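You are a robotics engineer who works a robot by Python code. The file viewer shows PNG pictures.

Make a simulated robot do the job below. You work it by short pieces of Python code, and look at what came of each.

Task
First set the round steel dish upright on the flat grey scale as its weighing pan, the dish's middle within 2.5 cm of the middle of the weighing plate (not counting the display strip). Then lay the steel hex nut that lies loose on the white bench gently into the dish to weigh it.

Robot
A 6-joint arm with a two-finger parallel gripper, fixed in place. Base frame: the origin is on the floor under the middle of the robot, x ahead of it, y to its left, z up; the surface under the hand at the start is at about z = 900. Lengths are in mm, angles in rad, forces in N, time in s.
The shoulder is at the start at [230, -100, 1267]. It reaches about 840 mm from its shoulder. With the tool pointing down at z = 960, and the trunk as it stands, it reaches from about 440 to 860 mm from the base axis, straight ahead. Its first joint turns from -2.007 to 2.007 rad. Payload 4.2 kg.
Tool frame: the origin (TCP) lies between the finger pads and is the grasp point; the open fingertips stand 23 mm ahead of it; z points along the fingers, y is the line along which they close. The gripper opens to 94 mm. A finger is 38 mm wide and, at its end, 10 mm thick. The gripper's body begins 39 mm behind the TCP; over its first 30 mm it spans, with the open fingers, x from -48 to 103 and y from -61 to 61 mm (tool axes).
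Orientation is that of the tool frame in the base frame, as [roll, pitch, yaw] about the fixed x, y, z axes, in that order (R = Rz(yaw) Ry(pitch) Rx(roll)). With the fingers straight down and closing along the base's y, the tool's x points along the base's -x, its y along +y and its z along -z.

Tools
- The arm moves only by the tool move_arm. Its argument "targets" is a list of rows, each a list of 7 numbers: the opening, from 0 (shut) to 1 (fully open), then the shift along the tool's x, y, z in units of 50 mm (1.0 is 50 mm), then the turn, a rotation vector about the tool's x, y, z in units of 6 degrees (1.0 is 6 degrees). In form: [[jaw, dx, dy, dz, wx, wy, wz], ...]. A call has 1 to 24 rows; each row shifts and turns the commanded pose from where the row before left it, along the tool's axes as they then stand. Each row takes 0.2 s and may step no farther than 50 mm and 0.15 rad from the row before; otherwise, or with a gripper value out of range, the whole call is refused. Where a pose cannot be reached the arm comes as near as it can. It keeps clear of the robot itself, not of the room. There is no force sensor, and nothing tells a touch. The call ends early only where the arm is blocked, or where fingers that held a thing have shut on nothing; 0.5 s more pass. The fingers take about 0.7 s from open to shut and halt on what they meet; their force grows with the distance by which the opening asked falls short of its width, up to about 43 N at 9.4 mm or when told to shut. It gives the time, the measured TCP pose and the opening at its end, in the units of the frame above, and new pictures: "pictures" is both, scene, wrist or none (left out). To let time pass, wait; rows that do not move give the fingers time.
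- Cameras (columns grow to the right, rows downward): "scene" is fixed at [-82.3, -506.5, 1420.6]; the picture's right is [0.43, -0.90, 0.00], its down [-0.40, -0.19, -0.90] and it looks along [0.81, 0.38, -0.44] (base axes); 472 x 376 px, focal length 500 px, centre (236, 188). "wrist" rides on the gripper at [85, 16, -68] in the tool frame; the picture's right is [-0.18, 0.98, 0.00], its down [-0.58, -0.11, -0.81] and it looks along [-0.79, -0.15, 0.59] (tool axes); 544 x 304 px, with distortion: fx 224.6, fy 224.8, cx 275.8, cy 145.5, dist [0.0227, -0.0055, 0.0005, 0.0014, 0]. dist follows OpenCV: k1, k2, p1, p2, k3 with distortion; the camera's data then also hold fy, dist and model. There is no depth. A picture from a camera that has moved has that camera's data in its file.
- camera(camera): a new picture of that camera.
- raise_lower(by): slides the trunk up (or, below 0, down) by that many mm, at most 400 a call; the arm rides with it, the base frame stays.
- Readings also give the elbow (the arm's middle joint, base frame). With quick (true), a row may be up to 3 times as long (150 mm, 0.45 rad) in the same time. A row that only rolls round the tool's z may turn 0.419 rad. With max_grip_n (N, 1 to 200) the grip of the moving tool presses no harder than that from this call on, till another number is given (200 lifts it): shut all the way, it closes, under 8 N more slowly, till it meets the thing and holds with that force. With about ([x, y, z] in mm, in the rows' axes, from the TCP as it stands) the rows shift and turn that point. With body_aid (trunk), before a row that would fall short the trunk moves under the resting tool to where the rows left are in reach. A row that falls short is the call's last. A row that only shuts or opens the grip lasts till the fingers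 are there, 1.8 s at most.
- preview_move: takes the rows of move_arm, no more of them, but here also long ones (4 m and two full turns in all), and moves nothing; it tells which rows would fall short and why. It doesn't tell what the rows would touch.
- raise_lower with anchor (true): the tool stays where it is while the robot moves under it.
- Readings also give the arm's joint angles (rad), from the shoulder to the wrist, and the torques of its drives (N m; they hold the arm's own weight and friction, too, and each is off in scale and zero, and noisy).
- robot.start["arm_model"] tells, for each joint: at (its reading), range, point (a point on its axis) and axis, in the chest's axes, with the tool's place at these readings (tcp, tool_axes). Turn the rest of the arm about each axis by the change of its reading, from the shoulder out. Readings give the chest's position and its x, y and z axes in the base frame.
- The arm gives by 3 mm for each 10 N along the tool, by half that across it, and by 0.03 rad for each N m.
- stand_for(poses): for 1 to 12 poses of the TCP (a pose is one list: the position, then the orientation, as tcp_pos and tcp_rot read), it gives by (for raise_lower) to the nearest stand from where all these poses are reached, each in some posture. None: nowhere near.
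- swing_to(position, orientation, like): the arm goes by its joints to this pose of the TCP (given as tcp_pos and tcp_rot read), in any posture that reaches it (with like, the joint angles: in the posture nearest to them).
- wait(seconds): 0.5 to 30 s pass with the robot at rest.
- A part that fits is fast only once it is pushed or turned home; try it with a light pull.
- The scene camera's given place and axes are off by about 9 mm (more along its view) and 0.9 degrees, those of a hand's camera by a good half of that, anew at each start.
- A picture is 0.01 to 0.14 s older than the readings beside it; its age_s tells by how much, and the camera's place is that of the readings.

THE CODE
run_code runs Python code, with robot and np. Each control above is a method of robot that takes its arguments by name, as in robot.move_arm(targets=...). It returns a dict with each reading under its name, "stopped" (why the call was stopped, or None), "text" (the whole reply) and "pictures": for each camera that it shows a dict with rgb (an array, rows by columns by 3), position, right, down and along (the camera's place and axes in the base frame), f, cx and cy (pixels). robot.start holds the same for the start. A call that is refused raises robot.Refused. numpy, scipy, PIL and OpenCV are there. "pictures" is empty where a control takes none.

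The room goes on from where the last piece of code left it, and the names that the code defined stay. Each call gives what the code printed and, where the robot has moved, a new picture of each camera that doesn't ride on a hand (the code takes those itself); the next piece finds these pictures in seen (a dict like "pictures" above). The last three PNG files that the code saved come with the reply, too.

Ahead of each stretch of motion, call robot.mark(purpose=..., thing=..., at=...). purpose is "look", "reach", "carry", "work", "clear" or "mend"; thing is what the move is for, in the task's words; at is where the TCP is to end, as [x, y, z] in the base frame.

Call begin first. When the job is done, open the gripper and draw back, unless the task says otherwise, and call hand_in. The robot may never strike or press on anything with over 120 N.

Request:
begin()

```text
The code runs in /workdir/runs/start0.
clock: 0.0
tcp_pos: [477.2, 20.8, 1197.3]
tcp_rot: [3.141, 0.0, 3.141]
gripper_width: 93.9
joint angles: [-0.457, 0.105, 0.0, 2.449, 0.0, 0.586, 0.457]
joint torques: [-0.06, -9.26, -0.02, -4.86, -0.06, 0.0, 0.03]
elbow: [298.6, -69.5, 1613.2]
trunk travel left (down, up): [-862.0, 128.0]
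chest position: [230.1, 0.1, 1268.0]
chest axes: [[1.0, -0.0002, 0.0], [0.0002, 1.0, 0.0], [0.0, 0.0, 1.0]]
at 0 s; pictures: scene
```

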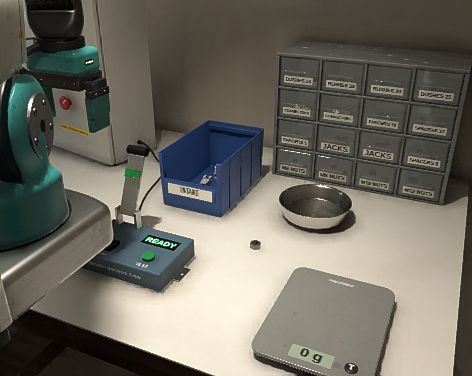

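```python
from PIL import Image
import cv2
s=robot.start
print({k:v for k,v in s.items() if k not in('pictures',)})
print(s['pictures'].keys())
def save(p,name,sc=3,crop=None):
    im=Image.fromarray(p['rgb'])
    if crop: im=im.crop(crop)
    im=im.resize((int(im.width*sc),int(im.height*sc)),Image.BICUBIC)
    im.save(name)
sc0=robot.camera(camera='scene')['pictures']['scene']
w0=robot.camera(camera='wrist')['pictures']['wrist']
print({k:v for k,v in sc0.items() if k!='rgb'})
print({k:v for k,v in w0.items() if k!='rgb'})
save(sc0,'s0.png');save(w0,'w0.png')
```

```text
{'stopped': None, 'text': 'clock: 0.0\ntcp_pos: [477.2, 20.8, 1197.3]\ntcp_rot: [3.141, 0.0, 3.141]\ngripper_width: 93.9\njoint angles: [-0.457, 0.105, 0.0, 2.449, 0.0, 0.586, 0.457]\njoint torques: [-0.06, -9.26, -0.02, -4.86, -0.06, 0.0, 0.03]\nelbow: [298.6, -69.5, 1613.2]\ntrunk travel left (down, up): [-862.0, 128.0]\nchest position: [230.1, 0.1, 1268.0]\nchest axes: [[1.0, -0.0002, 0.0], [0.0002, 1.0, 0.0], [0.0, 0.0, 1.0]]', 'clock': 0.0, 'tcp_pos': [477.2, 20.8, 1197.3], 'tcp_rot': [3.141, 0.0, 3.141], 'gripper_width': 93.9, 'joint angles': [-0.457, 0.105, 0.0, 2.449, 0.0, 0.586, 0.457], 'joint torques': [-0.06, -9.26, -0.02, -4.86, -0.06, 0.0, 0.03], 'elbow': [298.6, -69.5, 1613.2], 'trunk travel left (down, up)': [-862.0, 128.0], 'chest position': [230.1, 0.1, 1268.0], 'chest axes': [[1.0, -0.0002, 0.0], [0.0002, 1.0, 0.0], [0.0, 0.0, 1.0]], 'arm_model': {'at': [-0.45675, 0.10507, 0.0, 2.4494, 0.0, 0.58713, 0.45693], 'range': [[-1.95477, 1.95477], [-0.31416, 2.70526], [0.0, 0.0], [0.03491, 2.56563], [-1.46608, 1.46608], [-2.00713, 2.00713], [-3.00197, 3.00197]], 'point': [[0.0, -100.0, -99.9], [-0.1, -99.9, 0.1], [9.8, -95.1, 104.4], [65.4, -67.7, 344.1], [209.2, 2.9, 169.4], [247.0, 21.4, 106.1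], [247.0, 21.4, 36.1]], 'axis': [[0.0, 0.0, -1.0], [-0.441, 0.8975, -0.0001], [0.0, 0.0, 0.0], [-0.441, 0.8975, -0.0001], [-0.7471, -0.3672, -0.5541], [-0.441, 0.8975, 0.0], [0.0001, 0.0, -1.0]], 'slides': [False, False, False, False, False, False, False], 'tcp': [247.0, 21.4, -70.9], 'tool_axes': [[-1.0, 0.0002, -0.0001], [0.0002, 1.0, 0.0], [0.0001, 0.0, -1.0]]}}
dict_keys(['scene', 'wrist'])
{'position': array([ -82.3, -506.5, 1420.6]), 'right': array([ 0.4259, -0.9048,  0.    ]), 'down': array([-0.3985, -0.1876, -0.8978]), 'along': array([ 0.8123,  0.3823, -0.4405]), 'f': 499.8, 'cx': 236.0, 'cy': 188.0, 'age_s': 0.103}
{'position': array([ 391.9,   37.3, 1265.2]), 'right': array([1.841e-01, 9.829e-01, 4.000e-04]), 'down': array([ 0.5812, -0.1092,  0.8064]), 'along': array([ 0.7927, -0.1483, -0.5913]), 'f': 224.6, 'cx': 275.8, 'cy': 145.5, 'fy': 224.8, 'dist': array([ 0.0227, -0.0055,  0.0005,  0.0014,  0.    ]), 'model': 'radial', 'age_s': 0.023}
at 0 s; pictures: s0.png, w0.png
```

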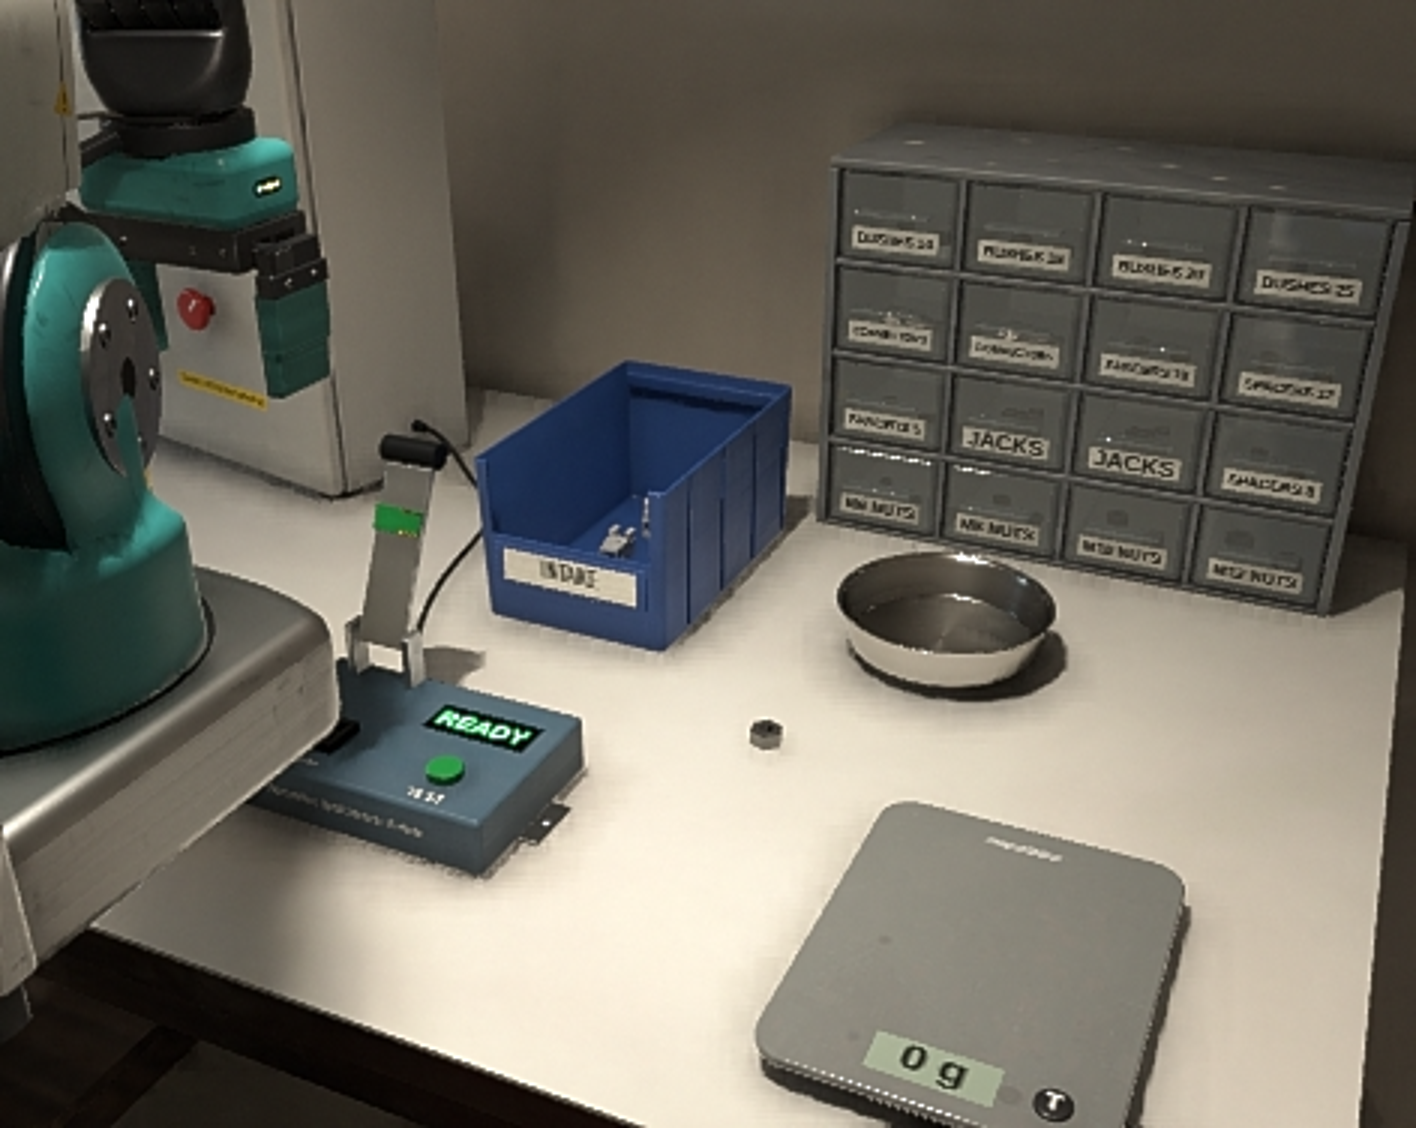

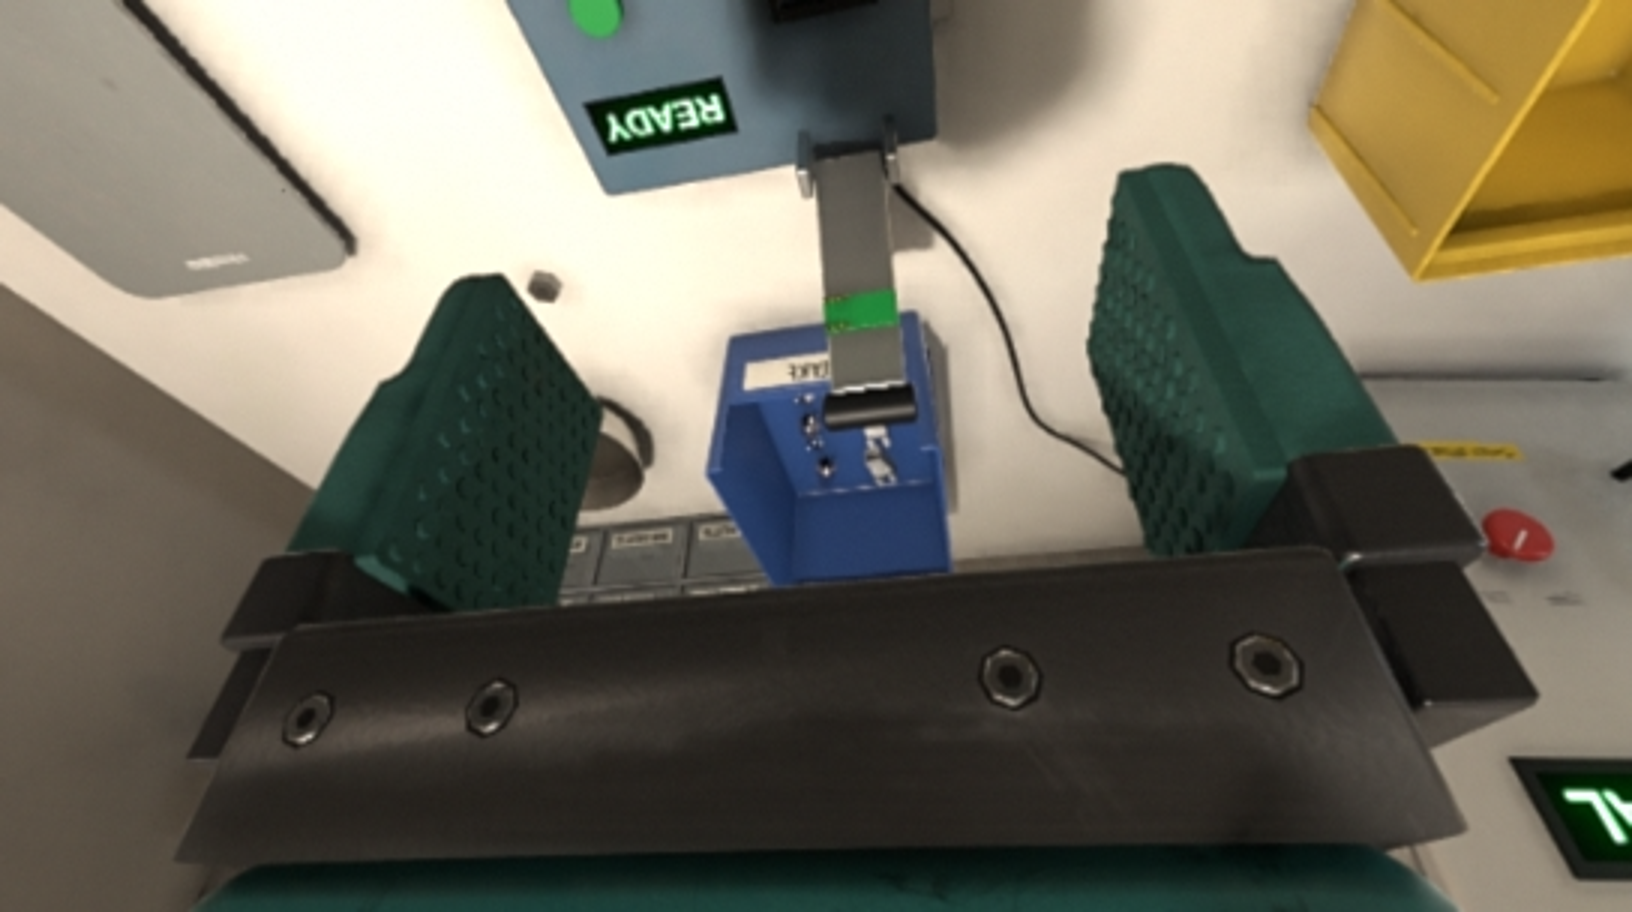

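```python
def ray(p,u,v):
    if 'dist' in p:
        K=np.array([[p['f'],0,p['cx']],[0,p['fy'],p['cy']],[0,0,1]])
        x,y=cv2.undistortPoints(np.array([[[u,v]]],float),K,np.array(p['dist'],float))[0,0]
    else:
        x=(u-p['cx'])/p['f'];y=(v-p['cy'])/p['f']
    d=x*p['right']+y*p['down']+p['along']
    return np.array(p['position'],float),d/np.linalg.norm(d)
def onz(p,u,v,z):
    o,d=ray(p,u,v);return o+d*(z-o[2])/d[2]
def proj(p,P):
    P=np.atleast_2d(P)-p['position']
    x=P@p['right']/(P@p['along']);y=P@p['down']/(P@p['along'])
    if 'dist' in p:
        k1,k2,p1,p2,k3=p['dist'];r2=x*x+y*y
        c=1+k1*r2+k2*r2*r2
        x,y=x*c+2*p1*x*y+p2*(r2+2*x*x),y*c+p1*(r2+2*y*y)+2*p2*x*y
    return np.c_[x*p['f']+p['cx'],y*p.get('fy',p['f'])+p['cy']]
def tri(*obs):
    A=np.zeros((3,3));b=np.zeros(3);rs=[ray(*o) for o in obs]
    for o,d in rs:
        M=np.eye(3)-np.outer(d,d);A+=M;b+=M@o
    P=np.linalg.solve(A,b)
    return P,[np.linalg.norm(np.cross(P-o,d)) for o,d in rs]
np.set_printoptions(precision=2,suppress=True)
f=lambda u,v:(u/3-.5,v/3-.5)
print('nut',tri((sc0,*f(766,733)),(w0,*f(544,286))))
print('button',tri((sc0,*f(445,768)),(w0,*f(596,12))))
print('tester corner',tri((sc0,*f(581,718)),(w0,*f(608,194))))
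print('logo',tri((sc0,*f(1024,849)),(w0,*f(216,262))))
print('handle',tri((sc0,*f(413,451)),(w0,*f(870,408))))
print('bin corner',tri((sc0,*f(667,650)),(w0,*f(730,337))))
print('bin corner',tri((sc0,*f(493,614)),(w0,*f(917,312))))
for n,u in dict(nut=(766,740),dishb=(948,650),sc1=(895,797),sc2=(1192,868),sc3=(748,1052),cab1=(820,520),cab2=(1328,615),e1=(95,930),e2=(640,1125),e3=(1360,1120),e4=(1405,550)).items(): print(n,onz(sc0,*f(*u),900))
save(sc0,'a.png',10,(265,170,375,245));save(sc0,'b.png',7,(240,225,410,376));save(w0,'c.png',7,(130,60,260,190))
```

```text
nut (array([ 651.07, -202.09,  918.01]), [np.float64(2.9777046419374003), np.float64(2.977704641937684)])
button (array([491.32, -77.94, 954.04]), [np.float64(4.752120985667279), np.float64(4.752120985667374)])
tester corner (array([ 576.05, -114.75,  948.32]), [np.float64(3.548165517510257), np.float64(3.5481655175103097)])
logo (array([ 588.81, -380.39,  929.07]), [np.float64(3.4748654407752197), np.float64(3.4748654407751456)])
handle (array([ 608.48,   14.88, 1085.9 ]), [np.float64(3.839283085602254), np.float64(3.8392830856019198)])
bin corner (array([722.27, -96.98, 915.25]), [np.float64(2.418152132257695), np.float64(2.4181521322574593)])
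bin corner (array([718.57,  39.39, 916.35]), [np.float64(5.036655674422394), np.float64(5.03665567442253)])
nut [ 664.68 -194.73  900.  ]
dishb [ 826.81 -265.01  900.  ]
sc1 [ 639.98 -289.49  900.  ]
sc2 [ 645.43 -461.87  900.  ]
sc3 [ 411.36 -294.36  900.  ]
cab1 [ 995.77 -101.73  900.  ]
cab2 [ 997.16 -503.31  900.  ]
e1 [345.15  52.63 900.  ]
e2 [ 349.92 -268.7   900.  ]
e3 [ 490.31 -560.15  900.  ]
e4 [1141.85 -549.3   900.  ]
at 0 s; pictures: a.png, b.png, c.png
```

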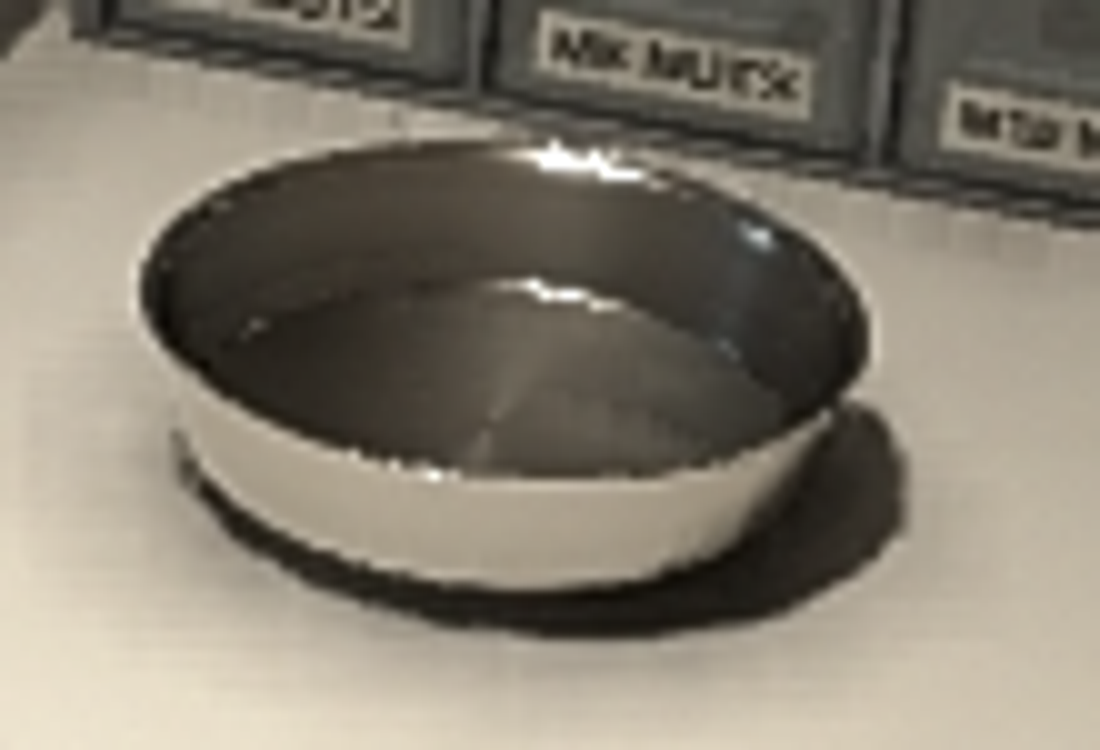

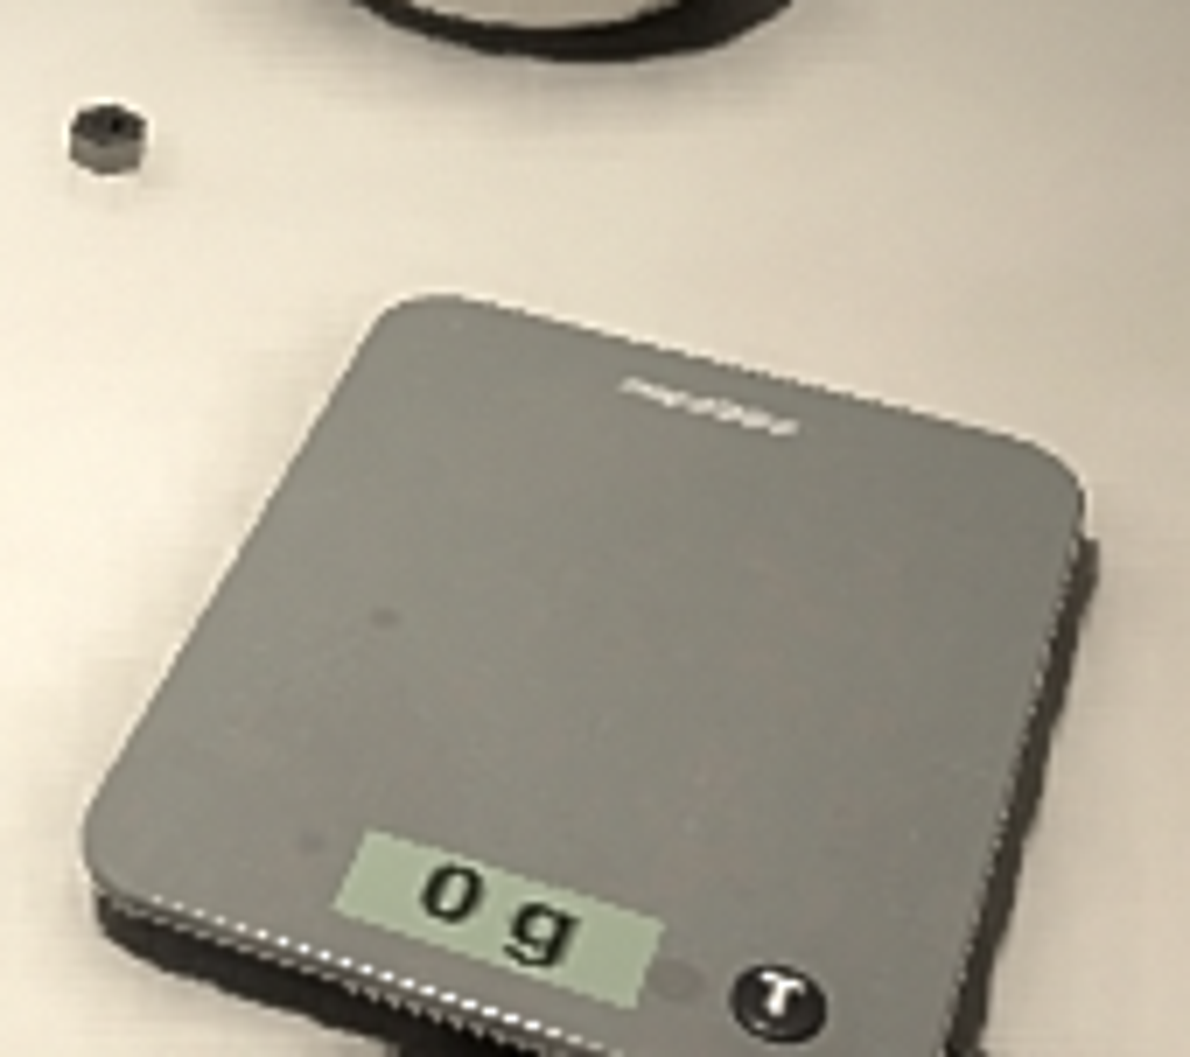

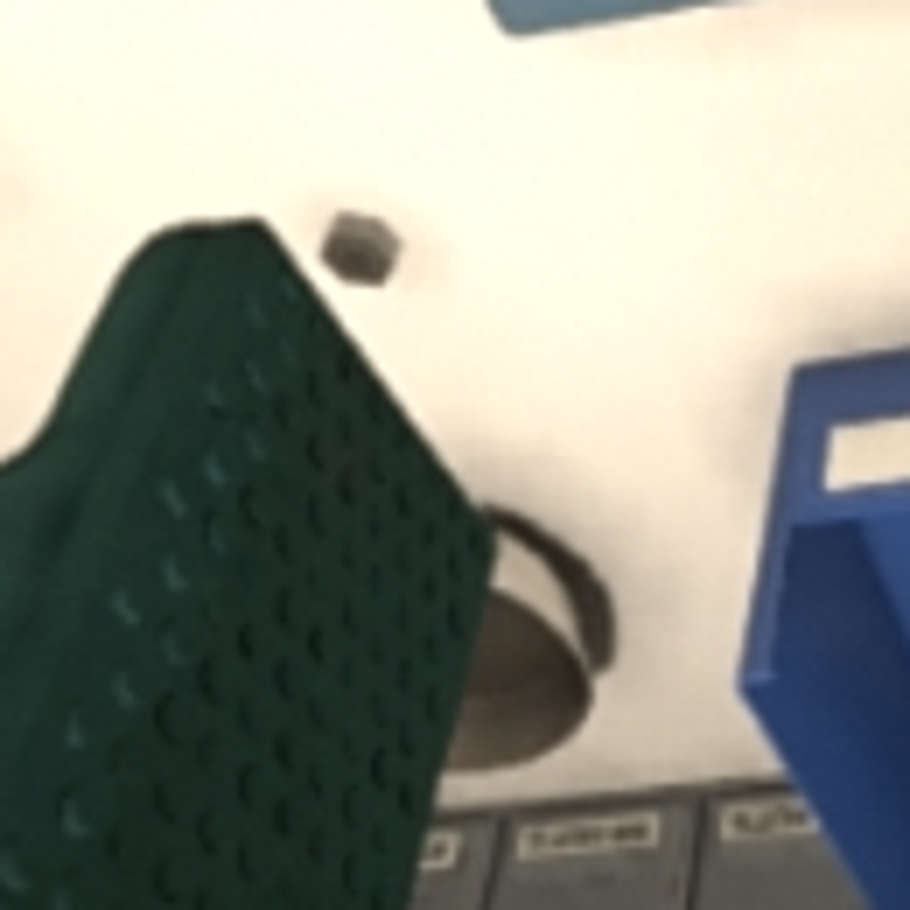

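```python
from scipy.optimize import least_squares
from scipy.spatial.transform import Rotation as Rot
def cr(pts,sc,x0,y0): return [(x0+u/sc-.5,y0+v/sc-.5) for u,v in pts]
rimS=cr([(138,285),(180,213),(300,160),(470,137),(650,157),(780,215),(850,285),(871,345),(840,405),(720,465),(560,485),(430,474),(300,437),(190,372)],10,265,170)
botS=cr([(220,490),(300,540),(400,575),(520,590),(620,580),(720,550)],10,265,170)
botI=cr([(250,328),(400,288),(540,288),(600,300),(730,350)],10,265,170)
def circ(P):
    P=np.array(P)[:,:2]
    r=least_squares(lambda c:np.linalg.norm(P-c[:2],axis=1)-c[2],[*P.mean(0),60]);return r.x,np.abs(r.fun).max()
for z in (925,930,935,940,945,950):print(z,circ([onz(sc0,*p,z) for p in rimS]))
for z in (900,905,910,915):print(z,circ([onz(sc0,*p,z) for p in botS+botI]))
rimW=cr([(495,587),(550,620),(585,670),(590,700),(560,745),(500,768),(450,772)],7,130,60)
for z in (925,930,935,940,945,950):print(z,circ([onz(w0,*p,z) for p in rimW]))
sp=cr([(370,330),(100,790),(490,298),(1020,435),(1080,530),(950,1010),(140,897),(590,1045),(367,829),(665,922),(637,1008),(331,909),(778,1002)],7,240,225)
for z in (918,929):
    print(np.array([onz(sc0,*p,z) for p in sp]))
```

```text
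925 (array([ 853.37, -253.62,   79.05]), np.float64(3.481128886155915))
930 (array([ 843.93, -256.17,   78.25]), np.float64(3.446008538241827))
935 (array([ 834.49, -258.72,   77.45]), np.float64(3.4108881910718196))
940 (array([ 825.05, -261.27,   76.66]), np.float64(3.375767842747166))
945 (array([ 815.61, -263.82,   75.86]), np.float64(3.340647494296107))
950 (array([ 806.17, -266.37,   75.06]), np.float64(3.3055271467417384))
900 (array([ 841.98, -256.57,   67.13]), np.float64(1.6909292622045768))
905 (array([ 833.11, -258.97,   66.49]), np.float64(1.6746890662017648))
910 (array([ 824.23, -261.37,   65.84]), np.float64(1.6584488684014929))
915 (array([ 815.35, -263.77,   65.2 ]), np.float64(1.642208670867717))
925 (array([ 845.17, -301.14,   79.32]), np.float64(0.896829806873626))
930 (array([ 838.51, -296.17,   78.15]), np.float64(0.8836488864813532))
935 (array([ 831.85, -291.19,   76.99]), np.float64(0.8704679667313258))
940 (array([ 825.19, -286.22,   75.82]), np.float64(0.8572870466223037))
945 (array([ 818.52, -281.25,   74.66]), np.float64(0.844106126577671))
950 (array([ 811.86, -276.27,   73.49]), np.float64(0.8309252065080415))
[[ 592.91 -294.76  918.  ]
 [ 420.   -298.    918.  ]
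 [ 618.18 -317.07  918.  ]
 [ 618.11 -445.35  918.  ]
 [ 588.76 -463.81  918.  ]
 [ 434.45 -465.5   918.  ]
 [ 396.27 -316.75  918.  ]
 [ 397.41 -406.76  918.  ]
 [ 432.63 -350.64  918.  ]
 [ 433.46 -411.18  918.  ]
 [ 409.9  -412.21  918.  ]
 [ 409.16 -351.56  918.  ]
 [ 422.65 -435.82  918.  ]]
[[ 578.13 -299.39  929.  ]
 [ 409.01 -302.56  929.  ]
 [ 602.85 -321.21  929.  ]
 [ 602.78 -446.69  929.  ]
 [ 574.08 -464.74  929.  ]
 [ 423.14 -466.4   929.  ]
 [ 385.8  -320.91  929.  ]
 [ 386.91 -408.94  929.  ]
 [ 421.36 -354.06  929.  ]
 [ 422.17 -413.27  929.  ]
 [ 399.13 -414.27  929.  ]
 [ 398.4  -354.95  929.  ]
 [ 411.6  -437.36  929.  ]]
at 0 s; pictures: none, as the robot has not moved
```

```python
def Rm(rpy): return Rot.from_euler('xyz',rpy).as_matrix()
cmdP=np.array(s['tcp_pos'],float);cmdR=Rm([np.pi,0,np.pi]);cmdJ=1.0
def rimR(phi,al):
    phi=np.radians(phi);al=np.radians(al);u=np.array([np.cos(phi),np.sin(phi),0]);ez=np.array([0,0,1.])
    z=-(np.cos(al)*ez+np.sin(al)*u);y=-np.cos(al)*u+np.sin(al)*ez
    return np.c_[np.cross(y,z),y,z]
def slerp(R0,R1,t): return R0@Rot.from_rotvec(t*Rot.from_matrix(R0.T@R1).as_rotvec()).as_matrix()
def mkrows(poses):
    P,R=cmdP,cmdR;rows=[]
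    for p,r,j in poses:
        d=R.T@(p-P);w=Rot.from_matrix(R.T@r).as_rotvec()
        assert np.linalg.norm(d)<49.9 and np.linalg.norm(w)<.149,(d,w)
        rows.append([float(j),*map(float,d/50),*map(float,np.degrees(w)/6)]);P,R=p,r
    return rows
def ease(n): 
    t=np.arange(1,n+1)/n;return 0.25*t+0.75*(3*t*t-2*t**3)
def line(P,R,j,n):
    P=np.array(P,float)
    return [(cmdP+(P-cmdP)*t,slerp(cmdR,R,t),cmdJ+(j-cmdJ)*t) for t in ease(n)]
log=[]
def go(poses,pictures='both',**kw):
    global cmdP,cmdR,cmdJ
    r=robot.move_arm(targets=mkrows(poses),pictures=pictures,**kw)
    cmdP,cmdR,cmdJ=poses[-1]
    log.append(r)
    print(r['text']);print('stopped',r['stopped'],'err',np.array(r['tcp_pos'])-cmdP,np.degrees(Rot.from_matrix(Rm(r['tcp_rot'])@cmdR.T).as_rotvec()))
    return r
Rg=rimR(225,17);u=np.array([-.7071,-.7071,0])
G=np.array([820,-268,940.])+75*u
pre=G-Rg[:,2]*80
print(pre)
print(robot.preview_move(targets=mkrows(line(pre,Rg,1,14)+[(G-Rg[:,2]*40,Rg,1),(G,Rg,1)]))['text'])
mid=cmdP+(pre-cmdP)*.55
robot.mark(purpose='reach',thing='round steel dish',at=[float(x) for x in G])
r=go(line(mid,slerp(cmdR,Rg,.55),1,9))
w1=r['pictures']['wrist'];sc1=r['pictures']['scene'];save(w1,'w1.png')
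```

```text
[ 750.43 -337.57 1016.5 ]
every row is in reach
clock: 2.4
tcp_pos: [627.0, -175.8, 1097.1]
tcp_rot: [2.98, 0.026, 2.707]
gripper_width: 93.9
joint angles: [0.288, 0.6, 0.0, 2.1, -0.168, 0.386, 0.211]
joint torques: [-0.63, -17.57, 0.03, -3.8, -0.28, -0.16, 0.05]
elbow: [445.9, -166.1, 1536.3]
joints allow a turn about the tool's z of: [2.793, -3.142]
trunk travel left (down, up): [-862.0, 128.0]
chest position: [230.0, 0.1, 1268.0]
chest axes: [[1.0, 0.0, 0.0], [0.0, 1.0, 0.0001], [0.0, -0.0001, 1.0]]
stopped None err [-0.48  0.5  -0.76] [-0.02  0.22 -0.14]
at 2 s; pictures: scene, w1.png
```

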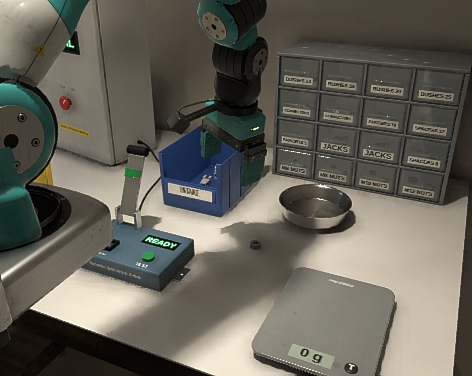

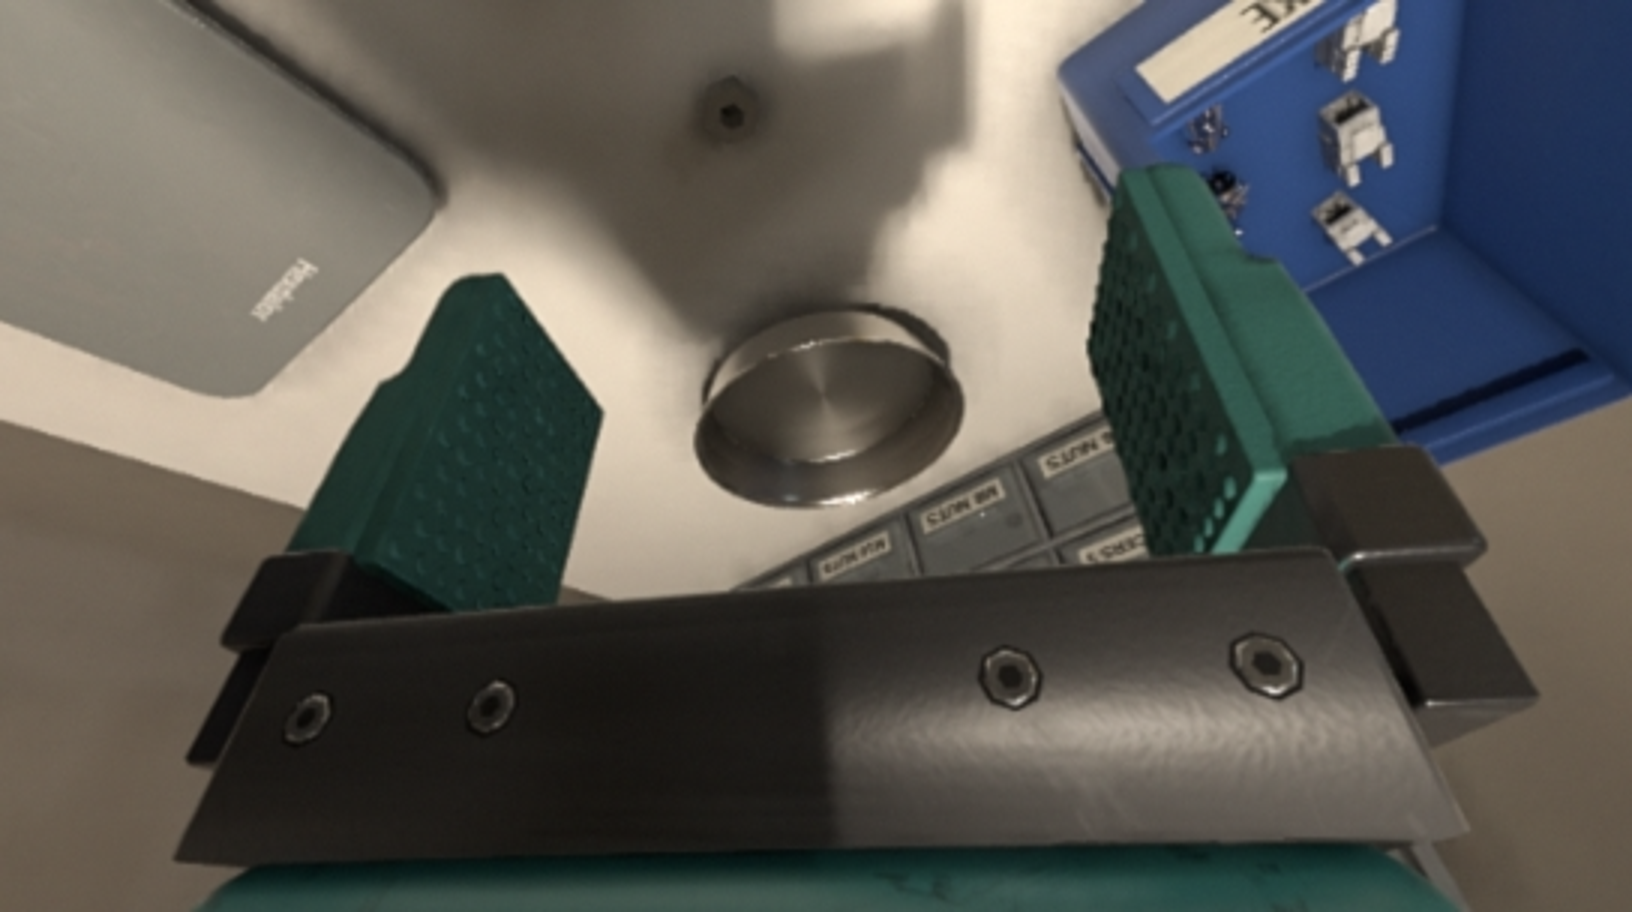

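```python
def saveg(p,name,sc,crop,lo=None,hi=None):
    a=p['rgb'][crop[1]:crop[3],crop[0]:crop[2]].astype(float)
    lo=a.min() if lo is None else lo;hi=np.percentile(a,99.5) if hi is None else hi
    a=np.clip((a-lo)/(hi-lo),0,1)*255
    im=Image.fromarray(a.astype(np.uint8));im.resize((im.width*sc,im.height*sc),Image.BICUBIC).save(name)
saveg(w1,'a.png',10,(220,90,335,180));saveg(w1,'b.png',20,(223,15,263,55));saveg(sc1,'c.png',8,(160,90,290,260))
print(tri((w0,*f(216,262)),(w1,*f(285,291))),tri((sc0,*f(1024,849)),(w1,*f(285,291))))
print(tri((w0,*f(730,337)),(w1,*f(1058,68))),tri((sc0,*f(667,650)),(w1,*f(1058,68))))
print(tri((w0,*f(544,286)),(w1,*f(731,108))),tri((sc0,*f(766,733)),(w1,*f(731,108))))
```

```text
(array([ 593.24, -384.87,  927.62]), [np.float64(1.0680597756410564), np.float64(1.0680597756412753)]) (array([ 591.35, -380.52,  926.62]), [np.float64(3.3246286007895085), np.float64(3.3246286007892376)])
(array([ 728.7 , -100.03,  911.28]), [np.float64(0.39265950191878113), np.float64(0.3926595019186645)]) (array([723.71, -98.19, 913.93]), [np.float64(3.3260992761953343), np.float64(3.3260992761952246)])
(array([ 655.31, -204.72,  917.45]), [np.float64(0.4187035644111955), np.float64(0.4187035644110811)]) (array([ 653.8 , -202.29,  915.63]), [np.float64(3.387245857950492), np.float64(3.3872458579504503)])
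at 2 s; pictures: a.png, b.png, c.png
```

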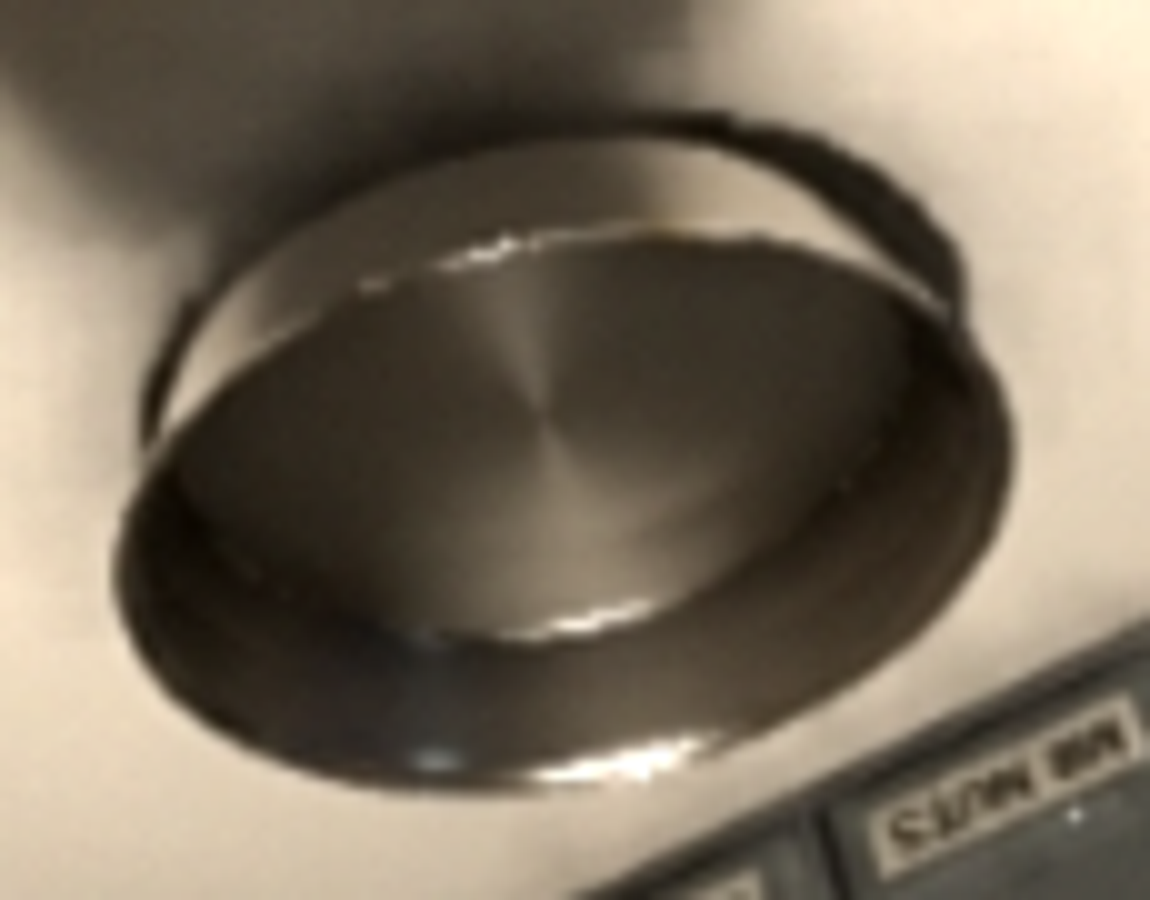

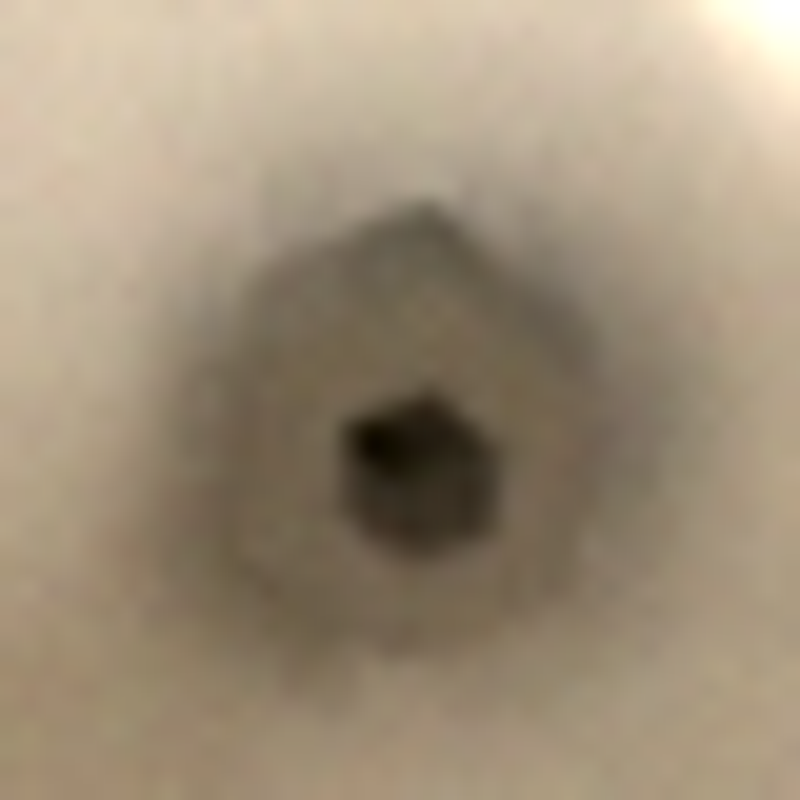

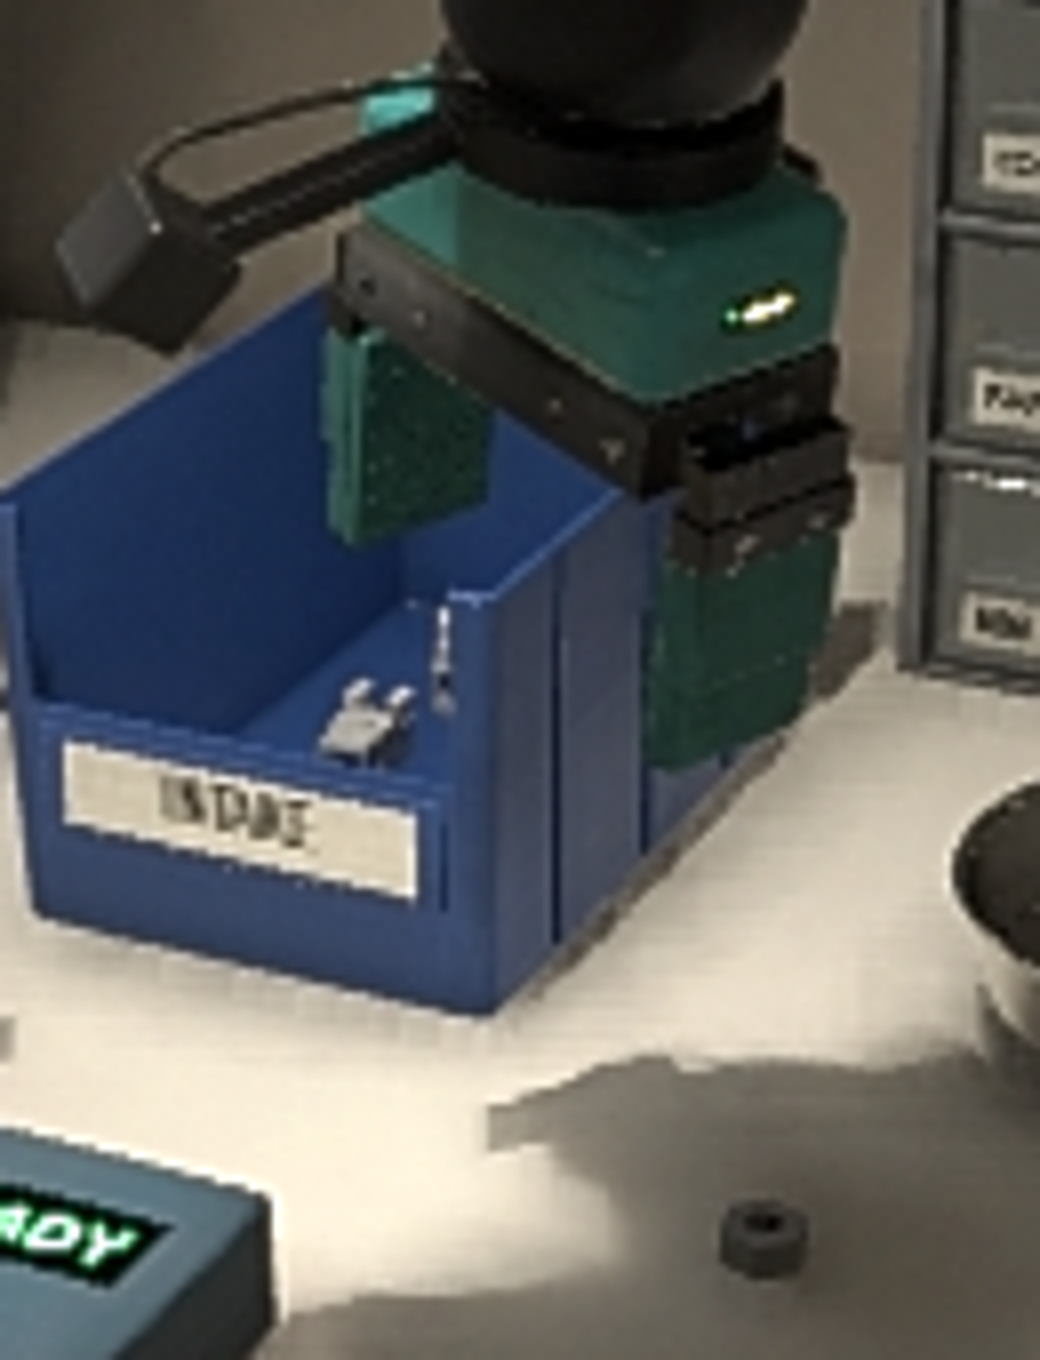

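```python
T0=(np.array(s['tcp_pos']),Rm(s['tcp_rot']));T1=(np.array(log[0]['tcp_pos']),Rm(log[0]['tcp_rot']))
tips=np.array([[19,-47,23],[-19,-47,23],[19,47,23],[-19,47,23.]])
print((proj(w1,T1[0]+tips@T1[1].T)+.5)*3)
print((proj(sc1,T1[0]+tips@T1[1].T)+.5-[160,90])*8)
print((proj(sc0,T0[0]+tips@T0[1].T)+.5)*3)
rim1=cr([(112,570),(140,475),(230,378),(372,287),(505,247),(660,230),(800,243),(900,283),(980,355),(1017,450),(990,545),(920,625),(830,692),(720,750),(600,785),(450,798),(300,775),(200,722),(135,645)],10,220,90)
bot1=cr([(200,335),(260,265),(350,200),(450,158),(550,137),(650,137),(740,155),(810,195)],10,220,90)
botI1=cr([(255,575),(430,638),(530,638),(620,612),(845,485)],10,220,90)
c1=cr([(543,418)],10,220,90)[0]
for z in (935,940,945,950):print(z,circ([onz(w1,*p,z) for p in rim1]))
for z in (900,905,910,915):print(z,circ([onz(w1,*p,z) for p in bot1]),circ([onz(w1,*p,z) for p in botI1]),onz(w1,*c1,z))
saveg(w1,'a.png',8,(90,80,215,215));saveg(w1,'b.png',8,(350,45,475,195))
```

```text
[[ 539.52  279.6 ]
 [ 631.47  413.66]
 [1108.75  190.7 ]
 [1080.23  359.69]]
[[691.52 753.4 ]
 [828.19 699.  ]
 [413.29 551.05]
 [547.93 504.94]]
[[290.31 392.56]
 [339.17 369.77]
 [143.77 366.05]
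 [196.09 345.32]]
935 (array([ 827.95, -284.19,   78.43]), np.float64(2.0813542731853545))
940 (array([ 821.88, -280.9 ,   76.72]), np.float64(2.0360286140422375))
945 (array([ 815.81, -277.62,   75.01]), np.float64(1.9907029540735692))
950 (array([ 809.74, -274.34,   73.31]), np.float64(1.9453772947483685))
900 (array([ 828.75, -283.79,   65.52]), np.float64(0.5755090588018561)) (array([ 833.99, -287.71,   66.83]), np.float64(1.9628475802266365)) [ 831.55 -285.94  900.  ]
905 (array([ 823.46, -280.95,   64.29]), np.float64(0.5646339795215454)) (array([ 828.61, -284.8 ,   65.57]), np.float64(1.9257567356735805)) [ 826.22 -283.06  905.  ]
910 (array([ 818.18, -278.11,   63.05]), np.float64(0.5537589041141118)) (array([ 823.23, -281.88,   64.31]), np.float64(1.8886658842408153)) [ 820.88 -280.18  910.  ]
915 (array([ 812.9 , -275.27,   61.81]), np.float64(0.5428838269085929)) (array([ 817.85, -278.97,   63.04]), np.float64(1.8515750416232848)) [ 815.55 -277.3   915.  ]
at 2 s; pictures: a.png, b.png
```

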